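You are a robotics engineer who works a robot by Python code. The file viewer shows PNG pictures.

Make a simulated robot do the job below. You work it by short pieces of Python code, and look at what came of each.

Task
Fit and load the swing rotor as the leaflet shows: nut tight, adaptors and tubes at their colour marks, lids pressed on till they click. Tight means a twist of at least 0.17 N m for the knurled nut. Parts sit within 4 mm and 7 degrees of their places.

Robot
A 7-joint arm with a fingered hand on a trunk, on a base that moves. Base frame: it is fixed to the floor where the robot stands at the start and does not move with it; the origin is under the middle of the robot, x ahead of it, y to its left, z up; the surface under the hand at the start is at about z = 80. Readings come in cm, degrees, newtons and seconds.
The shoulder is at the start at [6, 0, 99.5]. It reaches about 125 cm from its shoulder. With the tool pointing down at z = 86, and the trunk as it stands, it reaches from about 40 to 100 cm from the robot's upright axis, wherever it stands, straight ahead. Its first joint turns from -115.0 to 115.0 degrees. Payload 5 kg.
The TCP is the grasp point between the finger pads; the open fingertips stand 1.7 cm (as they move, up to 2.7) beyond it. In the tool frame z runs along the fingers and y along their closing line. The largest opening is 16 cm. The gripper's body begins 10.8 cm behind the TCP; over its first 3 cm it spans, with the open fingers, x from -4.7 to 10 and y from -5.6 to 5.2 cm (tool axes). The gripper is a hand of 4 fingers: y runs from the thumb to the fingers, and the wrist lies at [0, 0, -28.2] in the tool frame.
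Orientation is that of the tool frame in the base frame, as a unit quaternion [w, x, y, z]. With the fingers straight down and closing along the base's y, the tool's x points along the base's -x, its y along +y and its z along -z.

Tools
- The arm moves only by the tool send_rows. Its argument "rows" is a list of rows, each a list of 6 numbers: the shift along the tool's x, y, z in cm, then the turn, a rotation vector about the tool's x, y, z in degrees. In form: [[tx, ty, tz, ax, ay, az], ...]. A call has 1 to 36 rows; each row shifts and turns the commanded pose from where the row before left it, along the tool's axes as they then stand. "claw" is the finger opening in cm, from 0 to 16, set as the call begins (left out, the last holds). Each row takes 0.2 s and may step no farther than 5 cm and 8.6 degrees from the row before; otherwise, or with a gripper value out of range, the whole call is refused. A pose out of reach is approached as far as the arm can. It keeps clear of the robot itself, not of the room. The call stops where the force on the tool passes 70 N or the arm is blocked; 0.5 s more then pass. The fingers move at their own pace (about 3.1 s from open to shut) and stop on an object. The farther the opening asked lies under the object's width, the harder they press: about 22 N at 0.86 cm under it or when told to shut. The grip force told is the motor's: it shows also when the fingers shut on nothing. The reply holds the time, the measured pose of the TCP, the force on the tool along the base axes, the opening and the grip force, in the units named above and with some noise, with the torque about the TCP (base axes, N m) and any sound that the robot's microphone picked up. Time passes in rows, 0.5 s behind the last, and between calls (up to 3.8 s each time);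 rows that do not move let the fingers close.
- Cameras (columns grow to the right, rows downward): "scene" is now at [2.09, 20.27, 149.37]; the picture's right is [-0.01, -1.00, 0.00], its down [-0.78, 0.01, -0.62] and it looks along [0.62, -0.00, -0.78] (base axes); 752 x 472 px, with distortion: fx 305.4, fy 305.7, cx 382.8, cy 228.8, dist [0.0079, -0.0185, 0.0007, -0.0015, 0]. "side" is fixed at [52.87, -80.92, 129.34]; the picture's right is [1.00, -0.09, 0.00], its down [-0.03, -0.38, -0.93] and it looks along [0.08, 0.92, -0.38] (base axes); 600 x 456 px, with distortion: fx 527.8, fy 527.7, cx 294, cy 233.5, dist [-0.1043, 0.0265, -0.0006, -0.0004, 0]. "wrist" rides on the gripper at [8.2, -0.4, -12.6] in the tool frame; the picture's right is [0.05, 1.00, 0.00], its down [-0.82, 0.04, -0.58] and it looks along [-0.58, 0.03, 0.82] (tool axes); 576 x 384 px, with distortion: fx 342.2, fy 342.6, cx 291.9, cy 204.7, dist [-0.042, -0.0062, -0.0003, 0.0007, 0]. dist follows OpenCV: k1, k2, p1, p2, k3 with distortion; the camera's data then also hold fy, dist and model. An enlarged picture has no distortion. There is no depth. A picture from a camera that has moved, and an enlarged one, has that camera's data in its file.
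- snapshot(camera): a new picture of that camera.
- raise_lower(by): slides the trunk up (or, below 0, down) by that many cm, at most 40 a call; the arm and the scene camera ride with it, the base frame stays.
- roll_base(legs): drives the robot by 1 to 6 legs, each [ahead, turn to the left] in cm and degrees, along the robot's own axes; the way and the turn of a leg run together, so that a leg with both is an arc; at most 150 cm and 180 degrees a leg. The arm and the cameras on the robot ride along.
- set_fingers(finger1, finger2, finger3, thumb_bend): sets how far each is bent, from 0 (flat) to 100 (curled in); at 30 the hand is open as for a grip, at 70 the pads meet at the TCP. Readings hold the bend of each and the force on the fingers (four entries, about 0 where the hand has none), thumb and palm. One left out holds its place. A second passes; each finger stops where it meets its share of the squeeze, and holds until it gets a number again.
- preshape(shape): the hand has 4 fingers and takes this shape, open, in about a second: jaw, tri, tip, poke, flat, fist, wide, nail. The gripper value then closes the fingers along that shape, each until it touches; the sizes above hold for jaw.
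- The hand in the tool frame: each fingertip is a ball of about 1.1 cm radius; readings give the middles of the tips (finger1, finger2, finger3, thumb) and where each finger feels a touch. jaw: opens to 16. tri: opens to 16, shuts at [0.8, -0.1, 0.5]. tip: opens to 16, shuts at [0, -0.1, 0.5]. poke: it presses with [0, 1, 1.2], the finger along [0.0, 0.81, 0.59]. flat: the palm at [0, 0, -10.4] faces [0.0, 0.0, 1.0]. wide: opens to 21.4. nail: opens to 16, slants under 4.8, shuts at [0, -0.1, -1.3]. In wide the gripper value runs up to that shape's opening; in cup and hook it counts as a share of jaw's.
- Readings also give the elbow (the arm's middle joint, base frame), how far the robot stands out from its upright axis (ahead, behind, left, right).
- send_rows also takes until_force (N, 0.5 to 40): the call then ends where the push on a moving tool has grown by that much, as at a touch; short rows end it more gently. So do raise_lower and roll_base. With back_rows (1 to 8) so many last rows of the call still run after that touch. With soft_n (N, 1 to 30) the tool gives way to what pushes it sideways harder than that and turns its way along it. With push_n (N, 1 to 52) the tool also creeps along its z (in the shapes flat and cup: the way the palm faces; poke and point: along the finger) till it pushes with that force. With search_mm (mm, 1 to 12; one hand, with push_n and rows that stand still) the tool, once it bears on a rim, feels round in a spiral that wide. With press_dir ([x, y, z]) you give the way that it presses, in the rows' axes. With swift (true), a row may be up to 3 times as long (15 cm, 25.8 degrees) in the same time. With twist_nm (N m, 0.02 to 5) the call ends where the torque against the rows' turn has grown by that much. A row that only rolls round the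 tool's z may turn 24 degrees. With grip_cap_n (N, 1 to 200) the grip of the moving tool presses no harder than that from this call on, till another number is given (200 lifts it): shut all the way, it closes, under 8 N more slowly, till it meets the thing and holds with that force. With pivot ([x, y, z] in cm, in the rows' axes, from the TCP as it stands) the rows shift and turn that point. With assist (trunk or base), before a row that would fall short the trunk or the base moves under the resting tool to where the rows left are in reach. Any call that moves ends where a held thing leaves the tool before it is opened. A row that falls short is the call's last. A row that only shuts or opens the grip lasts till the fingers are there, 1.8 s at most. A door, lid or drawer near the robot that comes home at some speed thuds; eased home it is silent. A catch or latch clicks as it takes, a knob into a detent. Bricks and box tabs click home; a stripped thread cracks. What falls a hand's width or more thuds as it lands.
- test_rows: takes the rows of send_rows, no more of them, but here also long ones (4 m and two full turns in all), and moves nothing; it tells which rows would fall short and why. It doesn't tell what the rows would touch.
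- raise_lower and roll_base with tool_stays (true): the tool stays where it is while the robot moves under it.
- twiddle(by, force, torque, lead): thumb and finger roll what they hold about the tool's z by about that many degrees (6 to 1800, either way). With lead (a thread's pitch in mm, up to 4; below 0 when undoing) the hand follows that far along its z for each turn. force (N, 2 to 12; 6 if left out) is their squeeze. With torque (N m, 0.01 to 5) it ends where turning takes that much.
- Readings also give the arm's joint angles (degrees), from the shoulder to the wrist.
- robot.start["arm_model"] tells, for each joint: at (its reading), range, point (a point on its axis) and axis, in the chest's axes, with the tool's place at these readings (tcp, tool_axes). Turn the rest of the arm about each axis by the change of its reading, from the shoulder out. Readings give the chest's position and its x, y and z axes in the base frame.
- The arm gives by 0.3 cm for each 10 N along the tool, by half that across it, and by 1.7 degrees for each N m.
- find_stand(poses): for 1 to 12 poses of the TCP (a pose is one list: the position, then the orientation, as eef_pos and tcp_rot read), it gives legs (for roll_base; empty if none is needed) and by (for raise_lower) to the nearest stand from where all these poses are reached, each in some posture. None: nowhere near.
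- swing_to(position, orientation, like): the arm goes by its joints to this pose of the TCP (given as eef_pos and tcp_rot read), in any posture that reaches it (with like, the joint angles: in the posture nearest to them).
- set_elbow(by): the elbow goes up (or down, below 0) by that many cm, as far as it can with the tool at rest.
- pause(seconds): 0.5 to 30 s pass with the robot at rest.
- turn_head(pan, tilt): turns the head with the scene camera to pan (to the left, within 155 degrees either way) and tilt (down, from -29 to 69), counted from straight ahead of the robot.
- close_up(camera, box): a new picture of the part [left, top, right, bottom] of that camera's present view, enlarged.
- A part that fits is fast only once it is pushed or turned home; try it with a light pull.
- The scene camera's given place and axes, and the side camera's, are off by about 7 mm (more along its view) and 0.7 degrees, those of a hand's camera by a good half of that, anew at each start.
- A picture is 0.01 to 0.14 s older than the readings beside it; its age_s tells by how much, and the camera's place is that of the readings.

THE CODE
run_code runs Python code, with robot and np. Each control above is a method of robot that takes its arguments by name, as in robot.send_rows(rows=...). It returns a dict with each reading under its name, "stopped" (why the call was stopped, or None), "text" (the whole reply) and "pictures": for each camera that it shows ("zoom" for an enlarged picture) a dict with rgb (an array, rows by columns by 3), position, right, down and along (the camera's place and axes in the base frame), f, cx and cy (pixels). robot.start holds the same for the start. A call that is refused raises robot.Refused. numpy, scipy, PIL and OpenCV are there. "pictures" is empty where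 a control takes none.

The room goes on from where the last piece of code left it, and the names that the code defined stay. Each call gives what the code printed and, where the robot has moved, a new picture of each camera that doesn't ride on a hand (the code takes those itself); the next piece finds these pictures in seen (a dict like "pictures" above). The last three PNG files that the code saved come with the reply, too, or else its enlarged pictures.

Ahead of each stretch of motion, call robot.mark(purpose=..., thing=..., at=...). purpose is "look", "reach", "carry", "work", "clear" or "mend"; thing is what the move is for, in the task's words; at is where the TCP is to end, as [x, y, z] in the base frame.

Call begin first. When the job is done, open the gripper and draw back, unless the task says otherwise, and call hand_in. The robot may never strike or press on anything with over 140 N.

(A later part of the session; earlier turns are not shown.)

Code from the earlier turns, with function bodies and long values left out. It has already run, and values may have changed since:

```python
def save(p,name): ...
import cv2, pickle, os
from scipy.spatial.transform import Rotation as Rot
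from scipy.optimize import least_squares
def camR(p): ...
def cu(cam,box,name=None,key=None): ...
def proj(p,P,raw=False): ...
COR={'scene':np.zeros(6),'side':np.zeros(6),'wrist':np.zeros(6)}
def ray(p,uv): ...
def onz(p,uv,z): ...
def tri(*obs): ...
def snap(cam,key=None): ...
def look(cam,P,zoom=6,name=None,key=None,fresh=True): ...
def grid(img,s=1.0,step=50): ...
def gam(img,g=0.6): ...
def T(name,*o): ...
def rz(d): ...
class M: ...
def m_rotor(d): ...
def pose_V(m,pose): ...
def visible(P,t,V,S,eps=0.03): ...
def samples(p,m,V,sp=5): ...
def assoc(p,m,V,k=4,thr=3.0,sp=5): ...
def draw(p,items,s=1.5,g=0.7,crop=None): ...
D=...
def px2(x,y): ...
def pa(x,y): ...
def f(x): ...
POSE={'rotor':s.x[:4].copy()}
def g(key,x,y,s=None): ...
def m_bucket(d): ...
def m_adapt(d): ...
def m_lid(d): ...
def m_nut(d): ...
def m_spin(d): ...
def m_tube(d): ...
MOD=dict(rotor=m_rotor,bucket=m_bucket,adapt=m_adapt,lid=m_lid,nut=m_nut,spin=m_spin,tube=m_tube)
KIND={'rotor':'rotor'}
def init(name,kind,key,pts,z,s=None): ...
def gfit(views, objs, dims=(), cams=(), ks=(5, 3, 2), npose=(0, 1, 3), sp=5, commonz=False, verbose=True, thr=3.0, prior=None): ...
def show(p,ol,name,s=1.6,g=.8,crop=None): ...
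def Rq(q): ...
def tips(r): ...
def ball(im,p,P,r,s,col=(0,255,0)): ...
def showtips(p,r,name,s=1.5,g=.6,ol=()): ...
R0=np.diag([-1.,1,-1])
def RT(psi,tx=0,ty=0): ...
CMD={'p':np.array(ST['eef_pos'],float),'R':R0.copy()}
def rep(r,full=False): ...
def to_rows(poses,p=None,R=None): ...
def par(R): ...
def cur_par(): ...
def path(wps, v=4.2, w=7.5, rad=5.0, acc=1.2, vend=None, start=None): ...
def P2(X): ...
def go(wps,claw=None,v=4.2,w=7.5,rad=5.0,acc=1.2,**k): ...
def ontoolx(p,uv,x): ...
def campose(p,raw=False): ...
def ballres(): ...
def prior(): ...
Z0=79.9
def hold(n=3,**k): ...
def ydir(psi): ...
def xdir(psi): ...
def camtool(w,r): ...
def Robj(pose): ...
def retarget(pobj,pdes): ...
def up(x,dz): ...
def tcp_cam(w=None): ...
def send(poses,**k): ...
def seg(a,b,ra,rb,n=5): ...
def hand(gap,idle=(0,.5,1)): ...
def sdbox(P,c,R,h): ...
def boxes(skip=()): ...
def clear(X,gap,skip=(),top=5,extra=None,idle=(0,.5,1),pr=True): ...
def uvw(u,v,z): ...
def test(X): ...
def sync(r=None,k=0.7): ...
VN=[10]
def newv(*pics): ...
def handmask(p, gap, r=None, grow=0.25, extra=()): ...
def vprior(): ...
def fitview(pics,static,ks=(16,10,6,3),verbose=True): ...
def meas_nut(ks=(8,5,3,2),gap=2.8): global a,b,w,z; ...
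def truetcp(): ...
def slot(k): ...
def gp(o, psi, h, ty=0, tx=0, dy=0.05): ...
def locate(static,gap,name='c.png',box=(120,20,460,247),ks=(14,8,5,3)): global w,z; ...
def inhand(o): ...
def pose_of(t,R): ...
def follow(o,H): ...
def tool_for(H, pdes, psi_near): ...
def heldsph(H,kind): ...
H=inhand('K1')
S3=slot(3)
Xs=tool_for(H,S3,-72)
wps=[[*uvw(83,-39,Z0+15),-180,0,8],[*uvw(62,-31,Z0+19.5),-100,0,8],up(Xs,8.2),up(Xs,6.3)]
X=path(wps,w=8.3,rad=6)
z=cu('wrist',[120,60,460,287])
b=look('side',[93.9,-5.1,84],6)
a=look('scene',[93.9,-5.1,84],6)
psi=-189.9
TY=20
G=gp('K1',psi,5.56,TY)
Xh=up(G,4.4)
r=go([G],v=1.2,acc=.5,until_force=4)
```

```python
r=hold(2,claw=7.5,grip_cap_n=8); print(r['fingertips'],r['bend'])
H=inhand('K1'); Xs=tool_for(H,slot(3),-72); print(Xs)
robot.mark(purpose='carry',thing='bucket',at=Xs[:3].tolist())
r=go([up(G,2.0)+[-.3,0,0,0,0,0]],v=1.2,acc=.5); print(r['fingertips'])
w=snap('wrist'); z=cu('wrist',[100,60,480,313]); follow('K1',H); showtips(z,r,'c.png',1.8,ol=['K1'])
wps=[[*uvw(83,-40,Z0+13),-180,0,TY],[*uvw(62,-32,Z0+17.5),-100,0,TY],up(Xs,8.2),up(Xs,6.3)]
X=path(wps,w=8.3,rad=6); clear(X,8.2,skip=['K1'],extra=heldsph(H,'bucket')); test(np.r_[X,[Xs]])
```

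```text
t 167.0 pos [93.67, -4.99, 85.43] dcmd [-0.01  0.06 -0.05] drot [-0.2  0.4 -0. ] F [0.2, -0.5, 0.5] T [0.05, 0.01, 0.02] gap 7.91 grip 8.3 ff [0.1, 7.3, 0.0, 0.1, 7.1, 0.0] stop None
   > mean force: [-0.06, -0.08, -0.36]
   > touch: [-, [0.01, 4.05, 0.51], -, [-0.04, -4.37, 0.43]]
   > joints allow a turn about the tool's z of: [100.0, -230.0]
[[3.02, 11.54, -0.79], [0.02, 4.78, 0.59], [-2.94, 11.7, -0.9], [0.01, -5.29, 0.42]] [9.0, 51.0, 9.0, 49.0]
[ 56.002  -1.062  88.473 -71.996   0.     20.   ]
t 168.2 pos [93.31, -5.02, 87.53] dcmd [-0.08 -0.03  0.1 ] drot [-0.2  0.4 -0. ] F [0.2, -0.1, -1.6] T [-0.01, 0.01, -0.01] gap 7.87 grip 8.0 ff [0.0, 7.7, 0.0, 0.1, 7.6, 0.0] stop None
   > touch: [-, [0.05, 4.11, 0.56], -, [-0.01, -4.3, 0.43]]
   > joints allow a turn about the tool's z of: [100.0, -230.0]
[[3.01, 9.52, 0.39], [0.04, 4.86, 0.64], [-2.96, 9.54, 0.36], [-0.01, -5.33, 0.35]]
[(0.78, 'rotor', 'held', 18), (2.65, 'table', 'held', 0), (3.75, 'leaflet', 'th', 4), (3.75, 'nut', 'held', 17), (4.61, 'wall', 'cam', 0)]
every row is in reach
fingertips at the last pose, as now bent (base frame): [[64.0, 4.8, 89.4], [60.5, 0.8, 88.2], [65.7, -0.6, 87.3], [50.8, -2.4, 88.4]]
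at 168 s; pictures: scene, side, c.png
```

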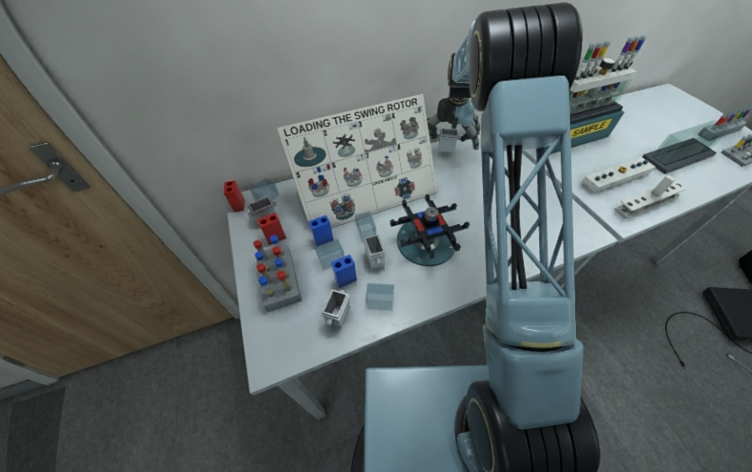

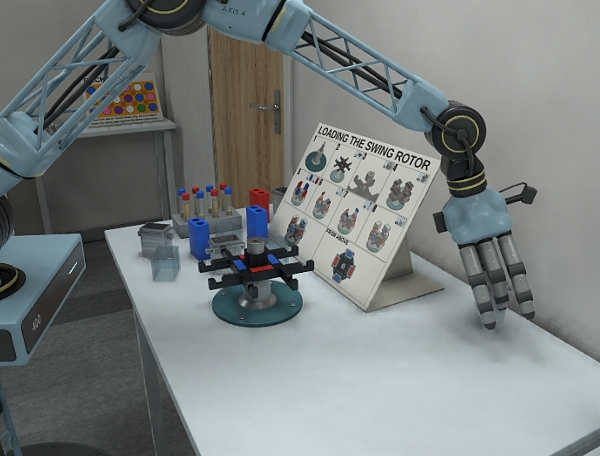

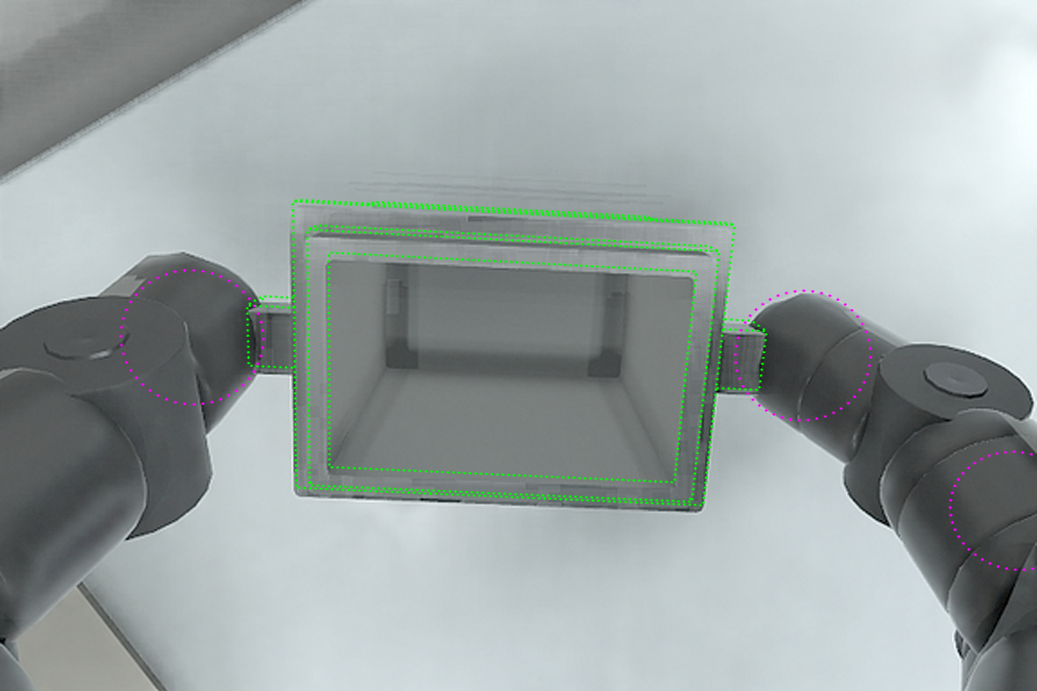

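```python
r=go(wps,w=8.3,rad=6,acc=1.0); print(r['fingertips'])
def meas(o,H,static,gap,zoom=5,box=(100,20,480,273),ks=(12,8,5,3,2),cams=('scene','side'),dz=3,names=True):
    global a,b,w,z
    w=snap('wrist'); z=cu('wrist',list(box)); follow(o,H)
    # hide the held part while the view is tied to the fixed ones
    for p_ in(w,z):
        handmask(p_,gap); m=MOD[KIND[o]](D); q=proj(p_,pose_V(m,POSE[o])); mk=p_['mask'].astype(np.uint8); p_['hm']=p_['mask'].copy()
        hull=cv2.convexHull(q.astype(np.int32)); cv2.fillConvexPoly(mk,hull,0); cv2.polylines(mk,[hull],True,0,int(p_['f']*0.04)); p_['mask']=mk>0
    fitview([w,z],static); pt,Rt=truetcp(); print('true',pt,'cmd',CMD['p']); CMD['p']=pt; follow(o,H); pred=POSE[o].copy()
    for p_ in(w,z): p_['mask']=p_['hm']
    views=[(z,[o])]; P=POSE[o][:3]+[0,0,dz]
    a=look('scene',P,6); b=look('side',P,zoom)
    for p_ in(a,b):
        handmask(p_,gap)
        if p_['cam'] in cams: views.append((p_,[o]))
    gfit(views,[o],ks=ks,npose=range(6)); print('pred',pred)
    if names:
        show(b,[o]+static[:1],'b.png',1.5,.65); show(z,[o]+static[:1],'c.png',1.6,.65); show(a,[o],'a.png',1.3,.65)
    return inhand(o)
H=meas('K1',H,['rotor'],7.9); print(slot(3))
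```

```text
t 172.6 pos [56.14, -0.75, 95.16] dcmd [0.14 0.31 0.39] drot [-0.1  0.5 -0.2] F [-0.4, 0.5, -1.6] T [-0.01, 0.02, 0.03] gap 7.87 grip 8.1 ff [0.1, 7.6, 0.0, 0.1, 7.6, 0.0] stop None
   > touch: [-, [-0.02, 4.05, 0.65], -, [0.03, -4.3, 0.34]]
   > joints allow a turn about the tool's z of: [210.0, 0.0]
[[3.06, 9.39, 0.38], [0.04, 4.86, 0.64], [-2.96, 9.54, 0.36], [-0.01, -5.33, 0.35]]
wr/rotor:463/492,0.40 wr/rotor:679/712,0.40
view cor [-0.097 -0.109 -0.091 -0.593 -0.149 -0.052]
true [55.975 -0.757 95.154] cmd [56.002 -1.062 94.773]
wr/K1:481/556,0.67 sc/K1:272/308,1.12 si/K1:450/457,0.35
K1 [  55.716   -0.67    89.416 -161.839   -0.12     1.02 ]
pred [  55.819   -0.631   89.576 -162.072    0.       0.   ]
[ 55.846  -0.936  82.896 377.928]
at 173 s; pictures: scene, side, b.png, c.png, a.png
```

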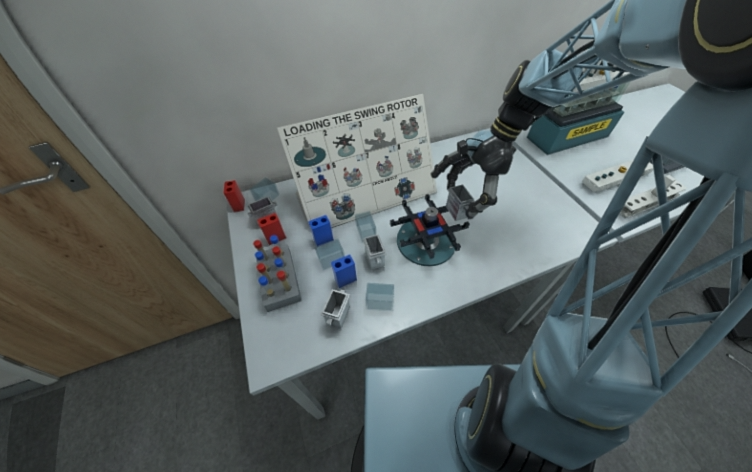

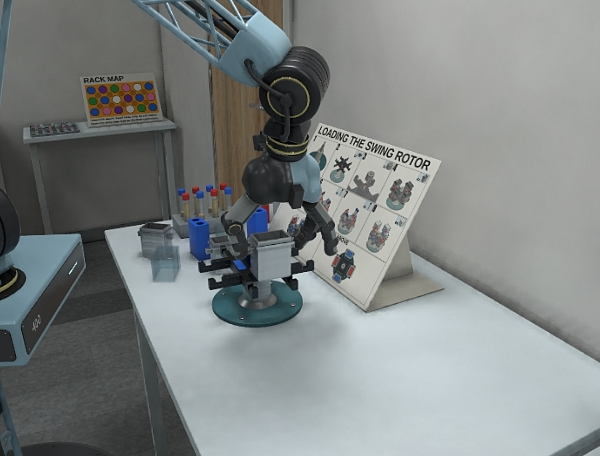

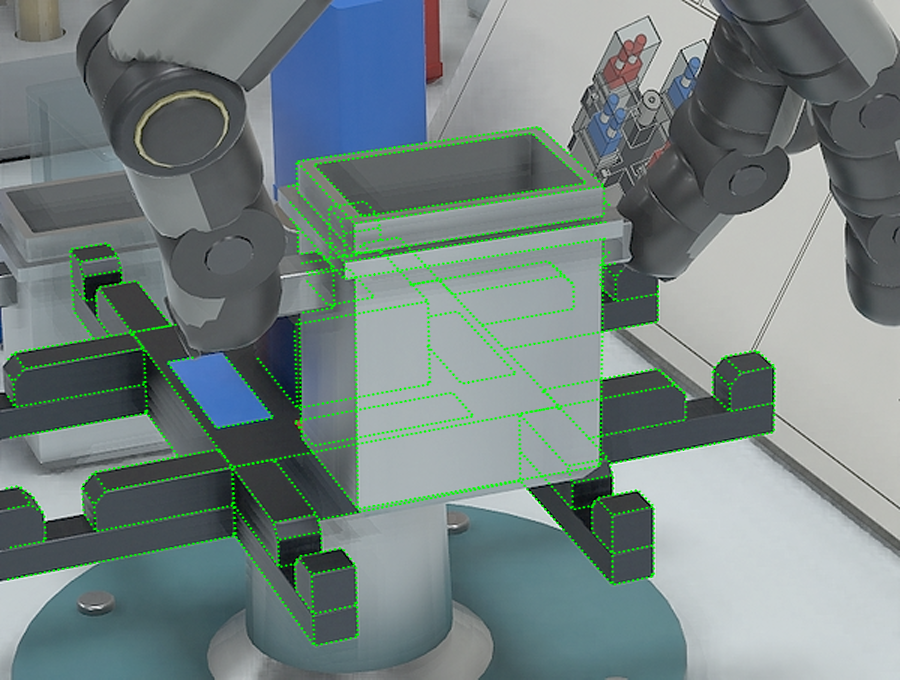

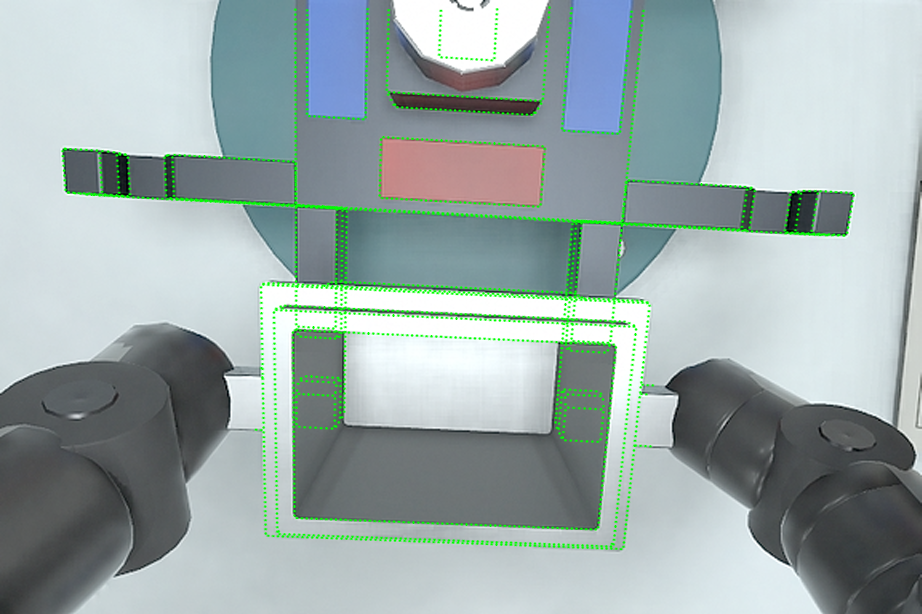

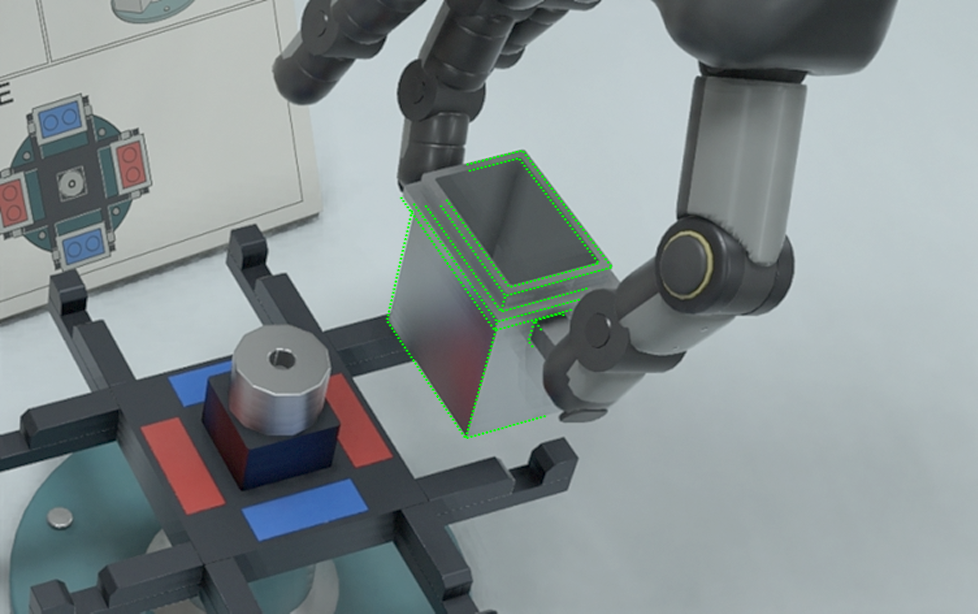

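```python
def vprior():
    return np.concatenate([COR[k]/(np.array([.12,.12,.12,.12,.12,.12]) if not k.endswith('s') else np.array([.03,.03,.03,.03,.03,.03])) for k in COR if k[0]=='v'])
def occl(p_,objs,base,grow=0.25):
    mk=base.astype(np.uint8); R,t=campose(p_)
    for o in objs:
        m=MOD[KIND[o]](D); V=pose_V(m,POSE[o]); d=((V-t)@R[:,2])
        if d.min()<1: continue
        hull=cv2.convexHull(proj(p_,V).astype(np.int32)); cv2.fillConvexPoly(mk,hull,0); cv2.polylines(mk,[hull],True,0,max(1,int(2*grow*p_['f']/d.mean())))
    return mk>0
def joint(o,static,pics,ks=(4,2.5),npose=range(6)):
    views=[]; cams=[]
    for p_ in pics:
        base=p_.get('hm',p_.get('mask',np.ones(p_['rgb'].shape[:2],bool)))
        if p_['cam']=='scene':
            p_['vid']='v%ds'%VN[0]; COR.setdefault(p_['vid'],np.zeros(6))
        if 'vid' in p_ and p_['vid'] not in cams: cams.append(p_['vid'])
        campose(p_); assoc(p_,MOD[KIND[o]](D),pose_V(MOD[KIND[o]](D),POSE[o]))
        q=dict(p_); q['mask']=base; views.append((q,[o]))
        q=dict(p_); q['mask']=occl(p_,[o],base); views.append((q,static))
    gfit(views,[o],cams=cams,ks=ks,npose=npose,prior=vprior); print({k:COR[k] for k in cams})
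joint('K1',['rotor'],[w,z,a,b]); pt,Rt=truetcp(); print(pt); CMD['p']=pt
H=inhand('K1'); Xs=tool_for(H,slot(3),CMD['psi']); print(Xs)
r=go([up(Xs,5.8),up(Xs,-0.15)],v=0.5,w=1.5,acc=0.3,rad=0.3,until_force=3); print(r['fingertips'],'left',CMD['p'][2]-Xs[2])
H=meas('K1',H,['rotor'],7.9); print(slot(3))
```

```text
wr/K1:309/373,0.28 wr/rotor:437/466,0.43 wr/K1:487/557,0.29 wr/rotor:650/680,0.43 sc/K1:273/304,0.28 sc/rotor:859/1032,0.31 si/K1:453/458,0.18 si/rotor:671/697,0.34
K1 [  55.723   -0.714   89.433 -161.961   -0.018    0.959]
{'v20': array([-0.136,  0.085,  0.001, -0.019, -0.06 , -0.012]), 'v20s': array([ 0.05 ,  0.012,  0.014,  0.009, -0.037,  0.048])}
[55.984 -0.823 95.081]
[ 56.013  -1.048  88.548 -71.946  -0.936  19.719]
t 176.3 pos [56.03, -1.18, 88.69] dcmd [ 0.02 -0.13  0.11] drot [-0.1  0.3 -0.2] F [0.1, 0.8, 0.1] T [-0.02, 0.0, -0.01] gap 7.87 grip 7.8 ff [0.1, 7.7, 0.0, 0.1, 7.5, 0.1] stop stopped in row 15: the force on the tool changed by as much as was asked; the commanded pose now lies on the row's line, as far along as the tool got
   > touch: [-, [0.01, 4.17, 0.66], -, [-0.02, -4.29, 0.36]]
   > joints allow a turn about the tool's z of: [220.0, 0.0]
   > stopped in row 15: the force on the tool changed by as much as was asked; the commanded pose now lies on the row's line, as far along as the tool got
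[[3.06, 9.39, 0.38], [0.06, 4.89, 0.76], [-2.96, 9.54, 0.36], [-0.01, -5.33, 0.35]] left 0.031741780694162
wr/rotor:579/592,0.40 wr/rotor:712/713,0.38
view cor [-0.093 -0.62  -0.236 -2.392 -0.118 -0.175]
true [55.861 -1.166 88.794] cmd [56.013 -1.048 88.579]
wr/K1:453/555,0.47 sc/K1:255/311,0.53 si/K1:354/453,0.42
K1 [  55.762   -1.302   82.988 -162.052   -2.354   -0.616]
pred [  55.695   -1.054   83.142 -162.072   -0.      -0.   ]
[ 55.846  -0.936  82.896 377.928]
at 176 s; pictures: scene, side, b.png, c.png, a.png
```

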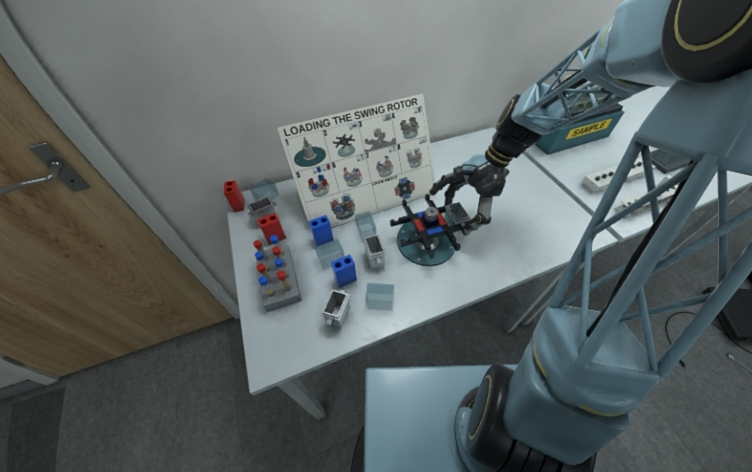

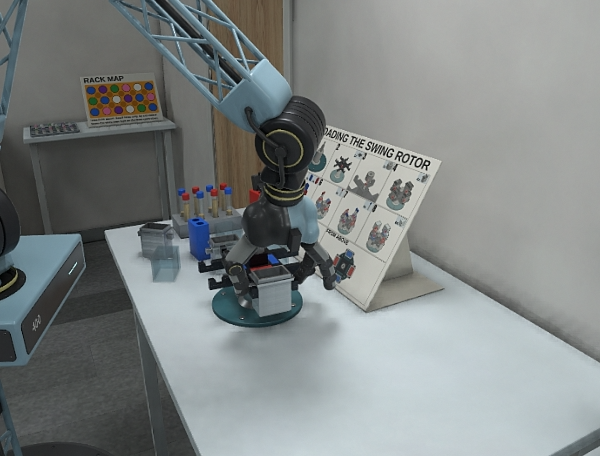

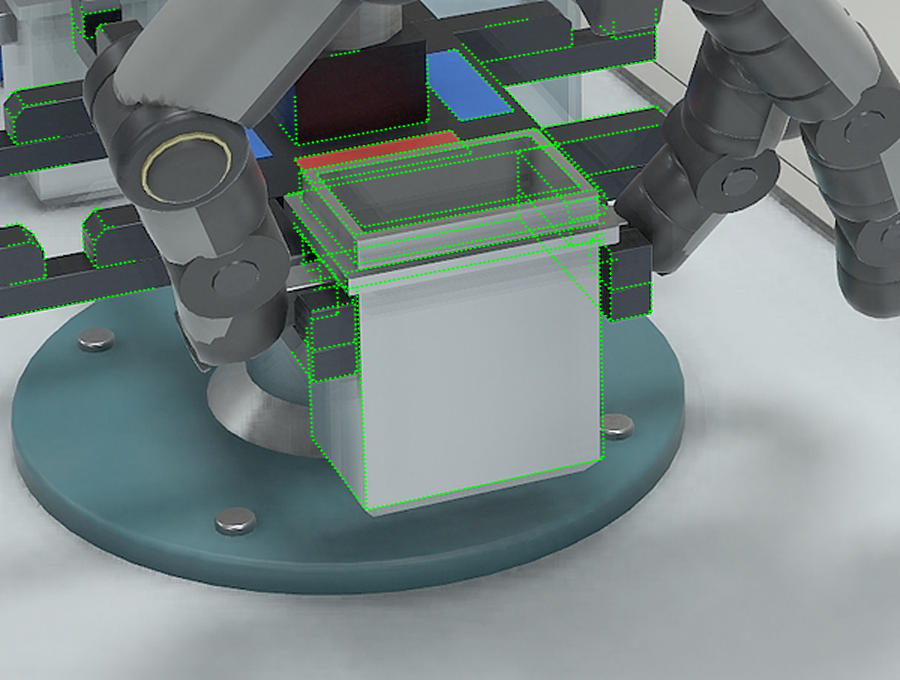

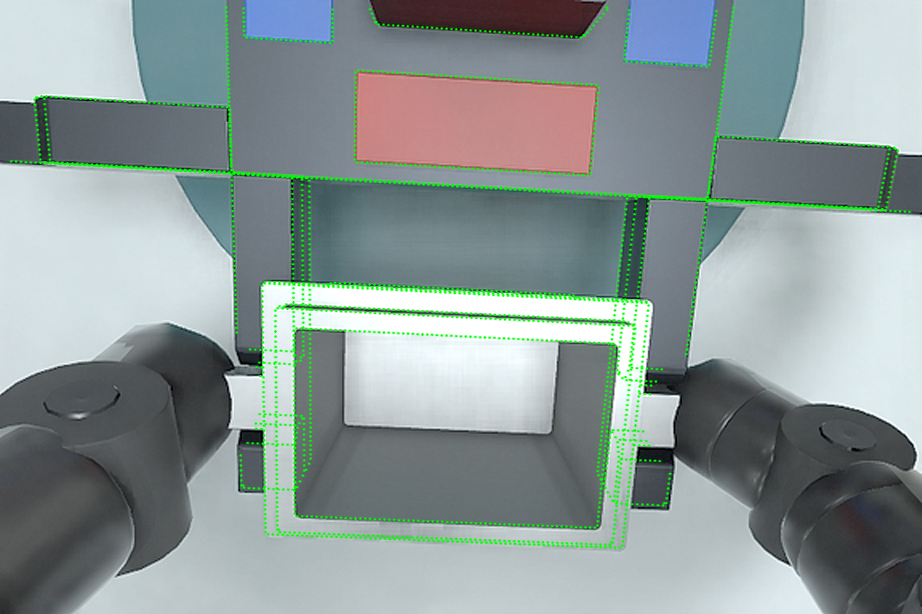

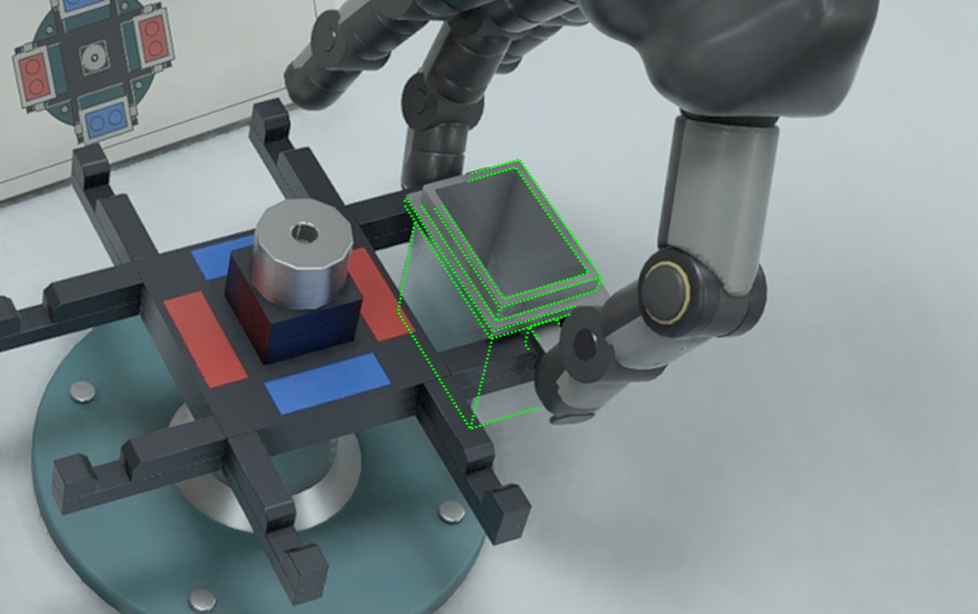

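```python
def gfit(views,objs,dims=(),cams=(),ks=(5,3,2),npose=(0,1,3),sp=5,commonz=False,verbose=True,thr=3.0,prior=None):
    for k in ks:
        ms={kd:MOD[kd](D) for kd in set(KIND[o] for p,ol in views for o in ol)}; A=[]
        for p,ol in views:
            for o in ol:
                m=ms[KIND[o]]; ei,ts,q,nr,n=assoc(p,m,pose_V(m,POSE[o]),k,thr,sp); A.append((p,o,m.E[ei],ts,q,nr,n))
        idx=list(npose); c=max(0.5,k/4)
        x0=np.r_[np.concatenate([POSE[o][idx] for o in objs]) if objs else [],[D[k_] for k_ in dims],np.concatenate([COR[c_] for c_ in cams]) if cams else []]
        def f(x,split=False):
            i=0
            for o in objs: POSE[o][idx]=x[i:i+len(idx)]; i+=len(idx)
            for k_ in dims: D[k_]=x[i]; i+=1
            for c_ in cams: COR[c_]=x[i:i+6].copy(); i+=6
            mm={kd:MOD[kd](D) for kd in ms} if dims else ms; r=[]
            for p,o,E,ts,q,nr,n in A:
                V=pose_V(mm[KIND[o]],POSE[o]); r.append(((proj(p,V[E[:,0]]*(1-ts)+V[E[:,1]]*ts)-q)*nr).sum(1) if len(q) else np.zeros(0))
            if split: return r
            e=np.concatenate(r); e=np.sign(e)*np.sqrt(np.log1p((e/c)**2))*0.5
            return np.concatenate([e,(x-x0)*0.3]+([2.0*prior()] if prior else []))
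        s=least_squares(f,x0,max_nfev=20); R=f(s.x,True)
    if verbose:
        print(' '.join('%s/%s:%d/%d,%.2f'%(a[0]['cam'][:2],a[1],len(r),a[6],np.median(np.abs(r)) if len(r) else 0) for a,r in zip(A,R)))
        for o in objs: print(o,POSE[o])
def vprior():
    return np.concatenate([COR[k]/(np.array([.15,.15,.15,.08,.08,.08]) if not k.endswith('s') else np.array([.04,.04,.04,.03,.03,.03])) for k in COR if k[0]=='v'])
CMD['p']=np.array([56.01,-1.05,88.6])
H=meas('K1',H,['rotor'],7.9,names=False); joint('K1',['rotor'],[w,z,a,b]); print(slot(3)); CMD['p']=truetcp()[0]; print(CMD['p'])
psi=POSE['K3'][3]-90
for ty in(-25,-20,-15):
    G=gp('K3',psi,5.6,ty,dy=-0.05); print(ty,end=' '); clear(G,9.0,skip=['K3'],top=4,idle=(0,.3)); clear(G,8,skip=['K3'],top=2,idle=(1,))
    POSE['tmp']=slot(1); print('  slot',end=' '); clear(gp('tmp',-72.07,5.56,ty),9.0,top=4,skip=['K3']); POSE.pop('tmp')
```

```text
wr/rotor:552/563,0.48 wr/rotor:659/664,0.45
view cor [-0.13  -0.049 -0.027 -0.017 -0.005 -0.047]
true [55.861 -1.17  88.59 ] cmd [56.01 -1.05 88.6 ]
wr/K1:500/557,0.38 sc/K1:255/310,0.45 si/K1:433/454,0.14
K1 [  55.724   -1.054   82.922 -162.007   -0.045    0.021]
pred [  55.762   -1.306   82.784 -162.052   -2.354   -0.616]
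wr/K1:323/376,0.31 wr/rotor:556/569,0.49 wr/K1:505/556,0.27 wr/rotor:673/677,0.46 sc/K1:257/309,0.24 sc/rotor:892/1065,0.29 si/K1:434/453,0.18 si/rotor:284/301,0.38
K1 [  55.728   -1.06    82.918 -162.016   -0.135   -0.021]
{'v22': array([-0.126, -0.037, -0.006,  0.046, -0.007, -0.055]), 'v22s': array([-0.004,  0.005,  0.015, -0.005, -0.007,  0.005])}
[ 55.846  -0.936  82.896 377.928]
[55.865 -1.17  88.569]
-25 [(-0.29, 'L2', 'ftip', 0), (2.54, 'L1', 'th', 0), (2.71, 'AB1', 'idle', 0), (3.32, 'AB2', 'th', 0)]
[(-0.32, 'L2', 'idle', 0), (2.69, 'table', 'idle', 0)]
  slot [(0.23, 'rotor', 'idle', 0), (1.65, 'L2', 'idle', 0), (4.49, 'leaflet', 'idle', 0), (5.64, 'table', 'idle', 0)]
-20 [(-0.28, 'L2', 'ftip', 0), (2.66, 'L1', 'th', 0), (3.18, 'AB1', 'idle', 0), (3.67, 'table', 'fnail', 0)]
[(-0.38, 'L2', 'idle', 0), (2.93, 'table', 'idle', 0)]
  slot [(0.04, 'rotor', 'idle', 0), (1.7, 'L2', 'idle', 0), (4.64, 'leaflet', 'idle', 0), (5.83, 'spin', 'fnail', 0)]
-15 [(-0.28, 'L2', 'ftip', 0), (2.76, 'L1', 'th', 0), (3.65, 'table', 'fnail', 0), (3.69, 'AB1', 'idle', 0)]
[(-0.6, 'L2', 'idle', 0), (3.08, 'L1', 'th', 0)]
  slot [(-0.11, 'rotor', 'idle', 0), (1.79, 'L2', 'idle', 0), (4.79, 'leaflet', 'idle', 0), (5.8, 'spin', 'fnail', 0)]
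at 176 s; pictures: 237_zoom.png, 239_zoom.png, 241_zoom.png
```

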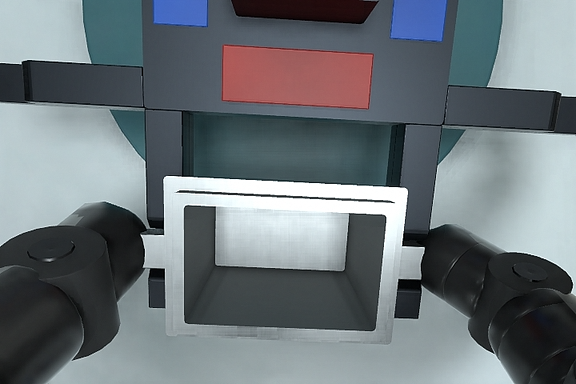

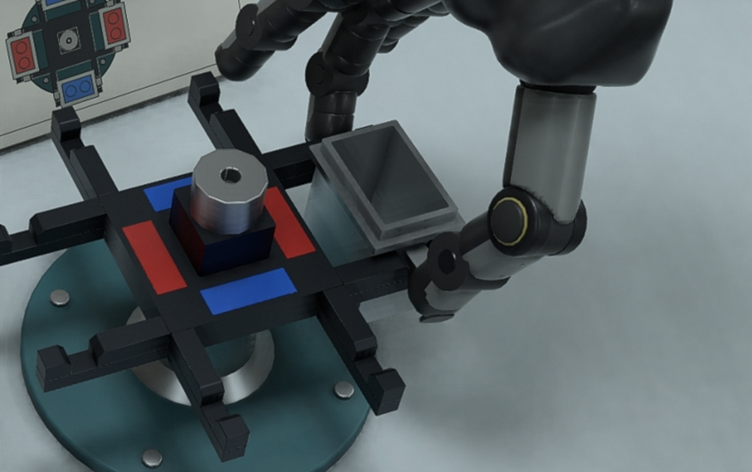

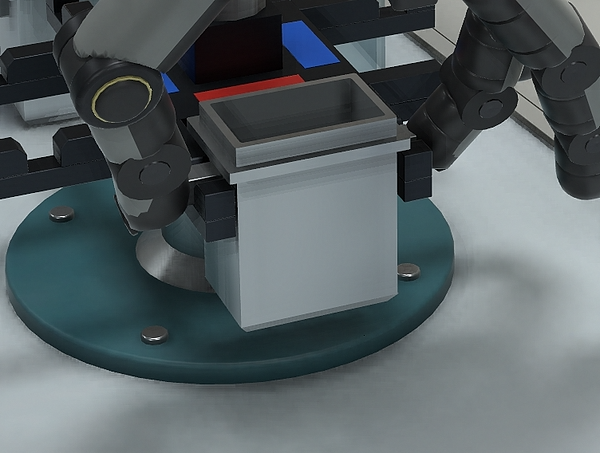

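```python
psi=POSE['K3'][3]-90
G=gp('K3',psi,5.68,-22,tx=-2,dy=-0.03); p=CMD['p'].copy()
robot.mark(purpose='clear',thing='bucket',at=[p[0],p[1],p[2]+7])
r=hold(1,claw=9.6)
wps=[[p[0],p[1],Z0+17.5,-72,0,14],[50,14,Z0+18,psi,-1,-12],up(G,7),up(G,3.6)]
X=path(wps,rad=5); o=clear(X[2:],9.6); test(np.r_[X,[G]])
robot.mark(purpose='reach',thing='bucket',at=G[:3].tolist())
if o[0][0]>0.5:
    r=go(wps[:1]+wps[1:],rad=5,claw=9.6); print(r['fingertips'])
    locate(['K3'],9.6); show(w,['K3','L2','rotor','K1'],'b.png',1.8,.7)
```

```text
t 177.2 pos [56.05, -1.19, 88.71] dcmd [ 0.19 -0.02  0.14] drot [-0.   0.2 -0.3] F [0.8, 0.9, -0.8] T [-0.02, -0.03, 0.04] gap 10.01 grip 8.3 ff [0.0, 0.6, 0.1, 0.0, 0.0, 0.0] stop None
   > mean force: [-0.11, 0.44, -0.44]
   > touch: [-, [0.0, 4.11, 0.63], -, -]
   > joints allow a turn about the tool's z of: [220.0, 0.0]
[(1.63, 'L2', 'idle', 10), (2.24, 'K3', 'ttip', 10), (3.37, 'K1', 'ttip', 0), (4.11, 'rotor', 'ftip', 0), (4.13, 'L1', 'ttip', 10)]
every row is in reach
fingertips at the last pose, as now bent (base frame): [[57.5, 28.3, 85.5], [52.0, 23.0, 85.1], [59.1, 23.0, 87.9], [41.1, 19.7, 84.8]]
t 180.4 pos [47.09, 21.63, 89.16] dcmd [-0.01 -0.14  0.01] drot [-0.2  0.2 -0.2] F [-0.4, 0.4, 0.3] T [-0.01, 0.02, -0.01] gap 9.75 grip 0.1 ff [0.0, 0.0, 0.0, 0.0, 0.1, 0.0] stop None
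   > joints allow a turn about the tool's z of: [120.0, -250.0]
[[2.96, 12.45, -1.45], [-0.12, 5.9, 0.62], [-2.92, 12.51, -1.55], [0.0, -6.11, 0.47]]
wr/K3:303/316,0.23 wr/K3:503/540,0.19
view cor [-0.246 -0.062 -0.146  0.024 -0.022  0.006]
true [47.026 21.857 89.08 ] cmd [47.103 21.77  89.148] read [47.09, 21.63, 89.16] rot err [-0.3    0.275 -0.146]
at 180 s; pictures: scene, side, c.png, b.png
```

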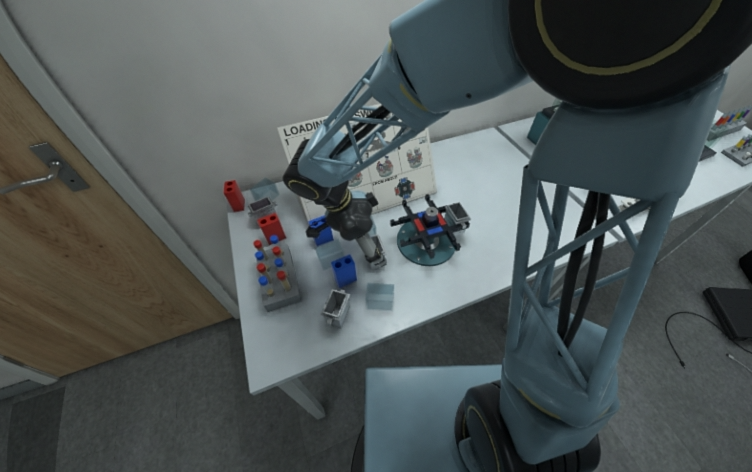

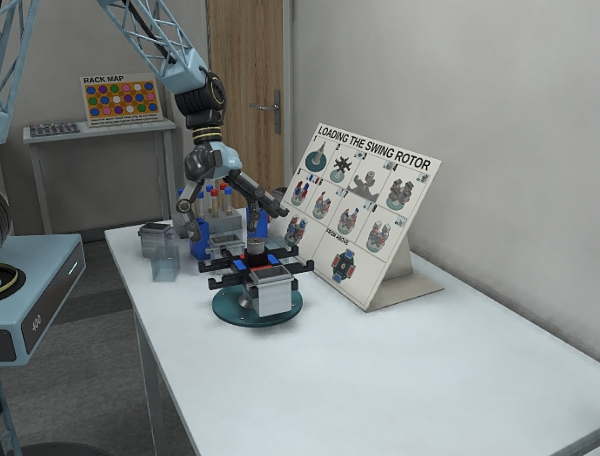

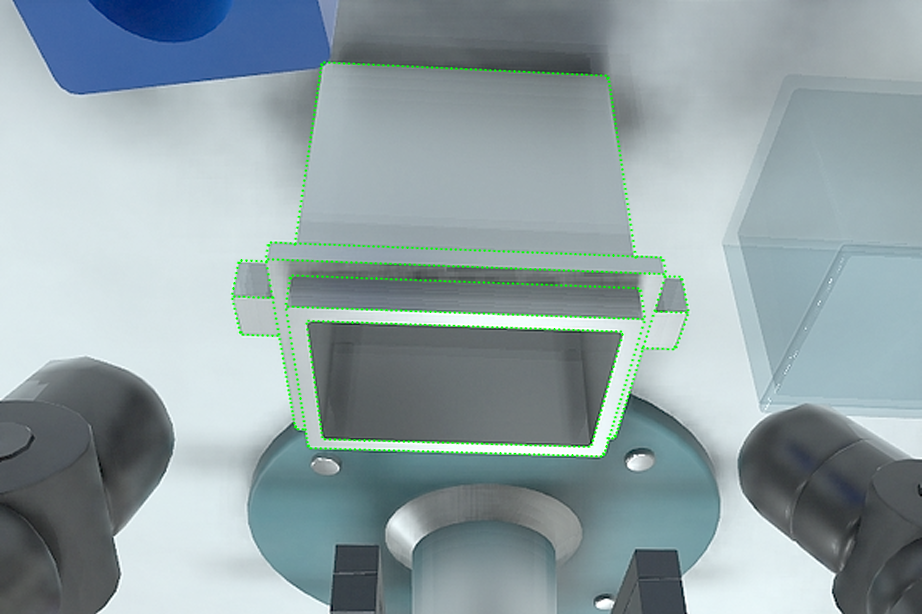

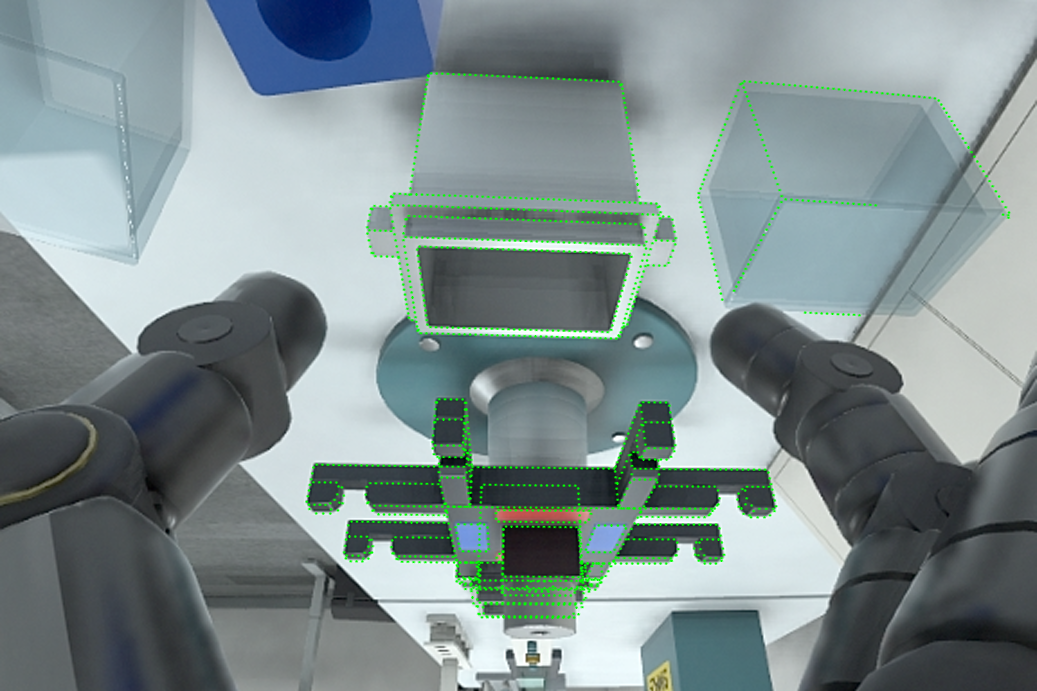

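```python
r=go([G],v=0.9,acc=.4,claw=8.85,until_force=3); print(r['fingertips'])
locate(['K3'],8.9,name=None,box=(100,60,480,313),ks=(8,5,3)); print('err',CMD['p']-G[:3]); showtips(z,r,'c.png',1.8,ol=['K3','L2'])
b=look('side',slot(3)[:3]+[0,0,4],5); gfit([(b,['K1'])],['K1'],ks=(4,2),npose=(0,1,2,3,4,5)); show(b,['K1'],'b.png',1.4)
```

```text
t 182.4 pos [47.15, 21.68, 85.59] dcmd [ 0.05 -0.09  0.04] drot [-0.2  0.2 -0.2] F [-0.1, 0.4, 0.1] T [0.04, -0.02, 0.0] gap 8.86 grip 0.1 ff [0.0, 0.3, 0.0, 0.0, 0.0, 0.0] stop None
   > touch: [-, [0.2, 6.86, 0.21], -, -]
   > joints allow a turn about the tool's z of: [110.0, -250.0]
[[2.96, 12.45, -1.45], [0.09, 5.34, 0.68], [-2.92, 12.51, -1.55], [-0.01, -5.76, 0.41]]
wr/K3:282/346,0.26 wr/K3:403/531,0.22
view cor [ 0.064 -0.125 -0.036  0.002  0.005 -0.   ]
true [47.494 21.832 85.5  ] cmd [47.103 21.77  85.548] read [47.15, 21.68, 85.59] rot err [-0.16   0.229 -0.139]
err [ 0.391  0.062 -0.048]
si/K1:476/507,0.13
K1 [  55.716   -1.036   82.913 -161.971    0.039    0.071]
at 182 s; pictures: scene, side, c.png, b.png
```

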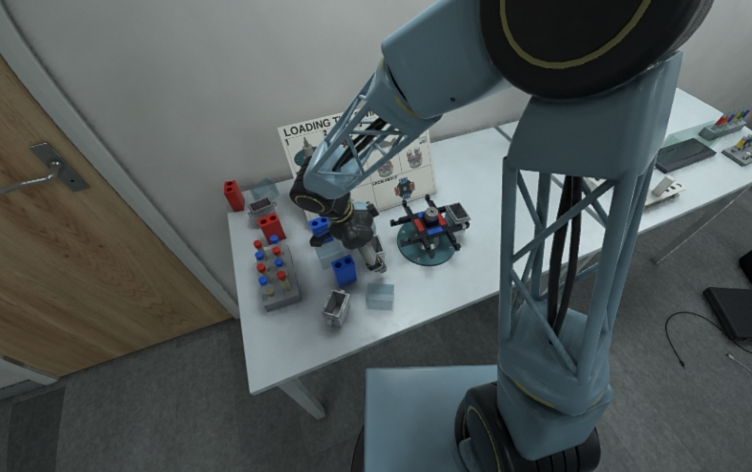

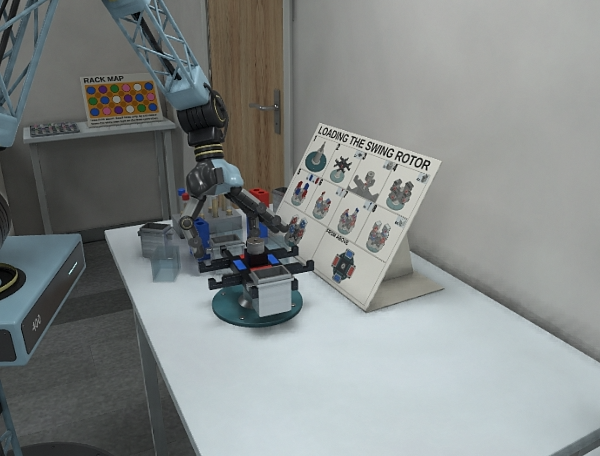

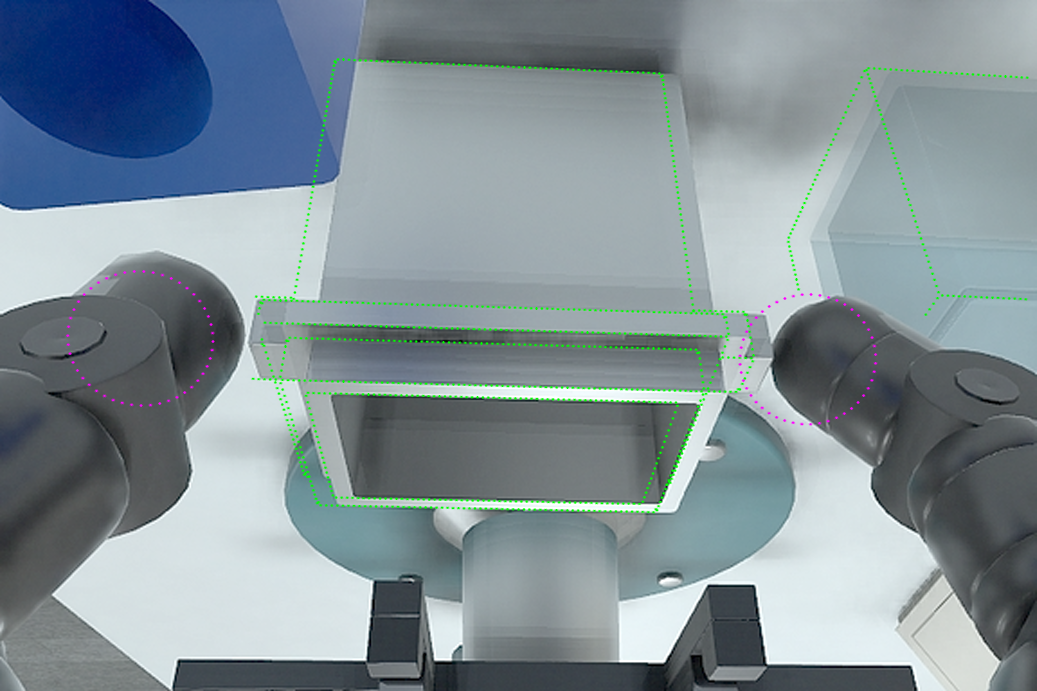

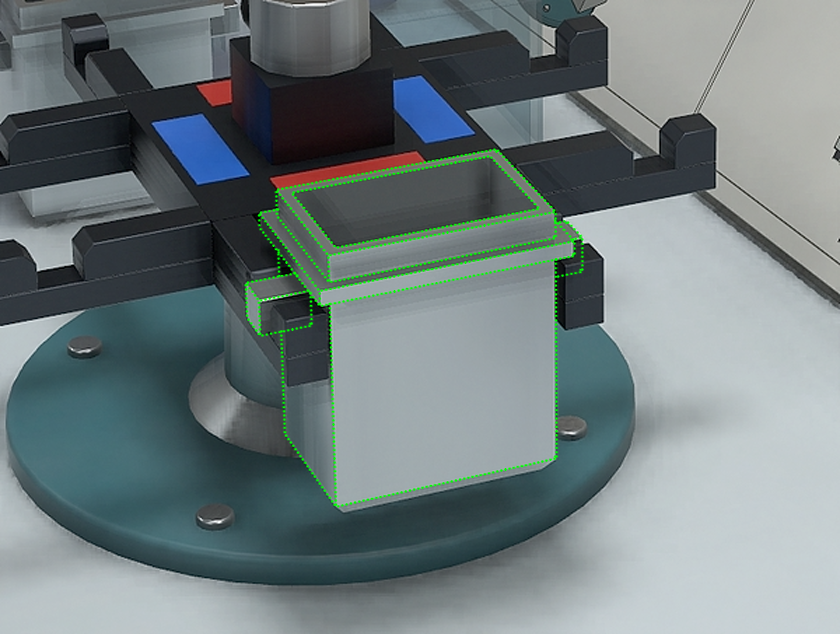

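```python
def edge_score(p,items,shifts):
    if 'g' not in p: p['g']=cv2.GaussianBlur((255*(p['rgb']/255.)**0.75).astype(np.float32),(0,0),0.7)
    if 'gx' not in p:
        gg=cv2.GaussianBlur(p['g'],(0,0),0.8); p['gx']=cv2.Sobel(gg,cv2.CV_32F,1,0)/8; p['gy']=cv2.Sobel(gg,cv2.CV_32F,0,1)/8
    Q=[];N=[]
    for m,pose in items:
        ei,ts,q,tg=samples(p,m,pose_V(m,pose),6); Q.append(q); N.append(np.c_[-tg[:,1],tg[:,0]])
    Q=np.concatenate(Q); N=np.concatenate(N); H_,W_=p['rgb'].shape[:2]
    x=np.clip(np.round(Q[None,:,0]+shifts[:,None,0]).astype(int),0,W_-1); y=np.clip(np.round(Q[None,:,1]+shifts[:,None,1]).astype(int),0,H_-1)
    gn=np.linalg.norm(p['gx'][y,x]*N[None,:,0,None]+p['gy'][y,x]*N[None,:,1,None],axis=2)
    return np.sqrt(np.minimum(gn,25)).mean(1) if len(Q) else np.zeros(len(shifts))
def fitview(pics,static,ks=(5,3),verbose=True,rng=0.5):
    k=newv(*pics); p=pics[-1]; R,t=campose(p); dist=np.mean([(POSE[o][:3]+[0,0,4]-t)@R[:,2] for o in static[:1]])
    n=int(rng/dist*p['f'])+1; sh=np.array([(i,j) for i in range(-n,n+1) for j in range(-n,n+1)],float); best=None
    for dz in(-.3,-.15,0,.15,.3):
        COR[k][:]=[0,0,dz,0,0,0]; s=edge_score(p,[(MOD[KIND[o]](D),POSE[o]) for o in static],sh); s=s*(1-0.03*(np.linalg.norm(sh,axis=1)/n)**2); i=s.argmax()
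        if best is None or s[i]>best[0]: best=(s[i],np.array([-sh[i,0]*dist/p['f'],-sh[i,1]*dist/p['f'],dz,0,0,0]))
    COR[k]=best[1]
    gfit([(p_,static) for p_ in pics],[],cams=[k],ks=(5,3,2.5),prior=vprior,verbose=verbose); print('view cor',COR[k]); return k
fitview([w,z],['K3']); pt,Rt=truetcp(); print(pt-G[:3]); CMD['p']=pt
H=inhand('K3'); Xs=tool_for(H,slot(1),-72); print(Xs)
c=np.r_[CMD['p'],cur_par()]
wps=[up(c,8.5),up(Xs,8.0),up(Xs,6.3)]
X=path(wps,rad=3,v=3,acc=.8); clear(X[3:],8.0,skip=['K3'],extra=heldsph(H,'bucket'))
robot.mark(purpose='carry',thing='bucket',at=Xs[:3].tolist())
r=send(P2(np.r_[[c],[c],X]),claw=7.5,grip_cap_n=8); print(r['fingertips'])
if not r['stopped']:
    H=meas('K3',H,['rotor'],7.9); joint('K3',['rotor'],[w,z,a,b]); CMD['p']=truetcp()[0]; H=inhand('K3'); print(slot(1))
```

```text
wr/K3:342/347,0.22 wr/K3:509/531,0.22
view cor [-0.263 -0.13  -0.071  0.006 -0.02  -0.003]
[ 0.067 -0.021 -0.038]
[ 50.863  14.5    88.499 -72.072  -2.    -22.   ]
[(0.78, 'rotor', 'held', 6), (3.8, 'nut', 'held', 5), (3.84, 'L2', 'held', 0), (4.53, 'AB2', 'held', 0), (5.45, 'spin', 'held', 5)]
t 185.8 pos [50.96, 14.52, 94.69] dcmd [ 0.1   0.02 -0.11] drot [-0.3  0.3 -0.1] F [0.4, 0.3, -1.4] T [0.01, 0.0, -0.01] gap 9.56 grip 7.9 ff [0.1, 7.3, 0.0, 0.0, 7.3, 0.0] stop None
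   > touch: [-, [0.1, 4.15, 0.65], -, [-0.05, -4.3, 0.5]]
   > joints allow a turn about the tool's z of: [140.0, -210.0]
[[2.97, 9.87, 0.32], [0.02, 4.97, 0.61], [-3.03, 9.56, 0.41], [0.02, -5.31, 0.42]]
wr/rotor:126/139,0.30 wr/rotor:218/226,0.37
view cor [-0.191 -0.102 -0.193  0.007 -0.013 -0.013]
true [50.881 14.557 94.777] cmd [50.863 14.5   94.799]
wr/K3:471/495,0.25 sc/K3:103/106,0.53 si/K3:363/401,0.16
K3 [50.78  14.257 89.229 17.575 -1.593  1.078]
pred [50.918 14.41  89.173 17.928 -0.    -0.   ]
wr/K3:318/331,0.21 wr/rotor:136/153,0.35 wr/K3:468/495,0.24 wr/rotor:232/244,0.38 sc/K3:107/109,0.43 sc/rotor:823/1035,0.30 si/K3:367/401,0.16 si/rotor:667/807,0.34
K3 [50.771 14.276 89.228 17.564 -1.499  1.099]
{'v26': array([-0.204, -0.103, -0.171,  0.018,  0.005, -0.002]), 'v26s': array([-0.015,  0.003,  0.004, -0.002, -0.01 , -0.005])}
[ 50.9    14.354  82.896 197.928]
at 186 s; pictures: scene, side, b.png, c.png, a.png
```

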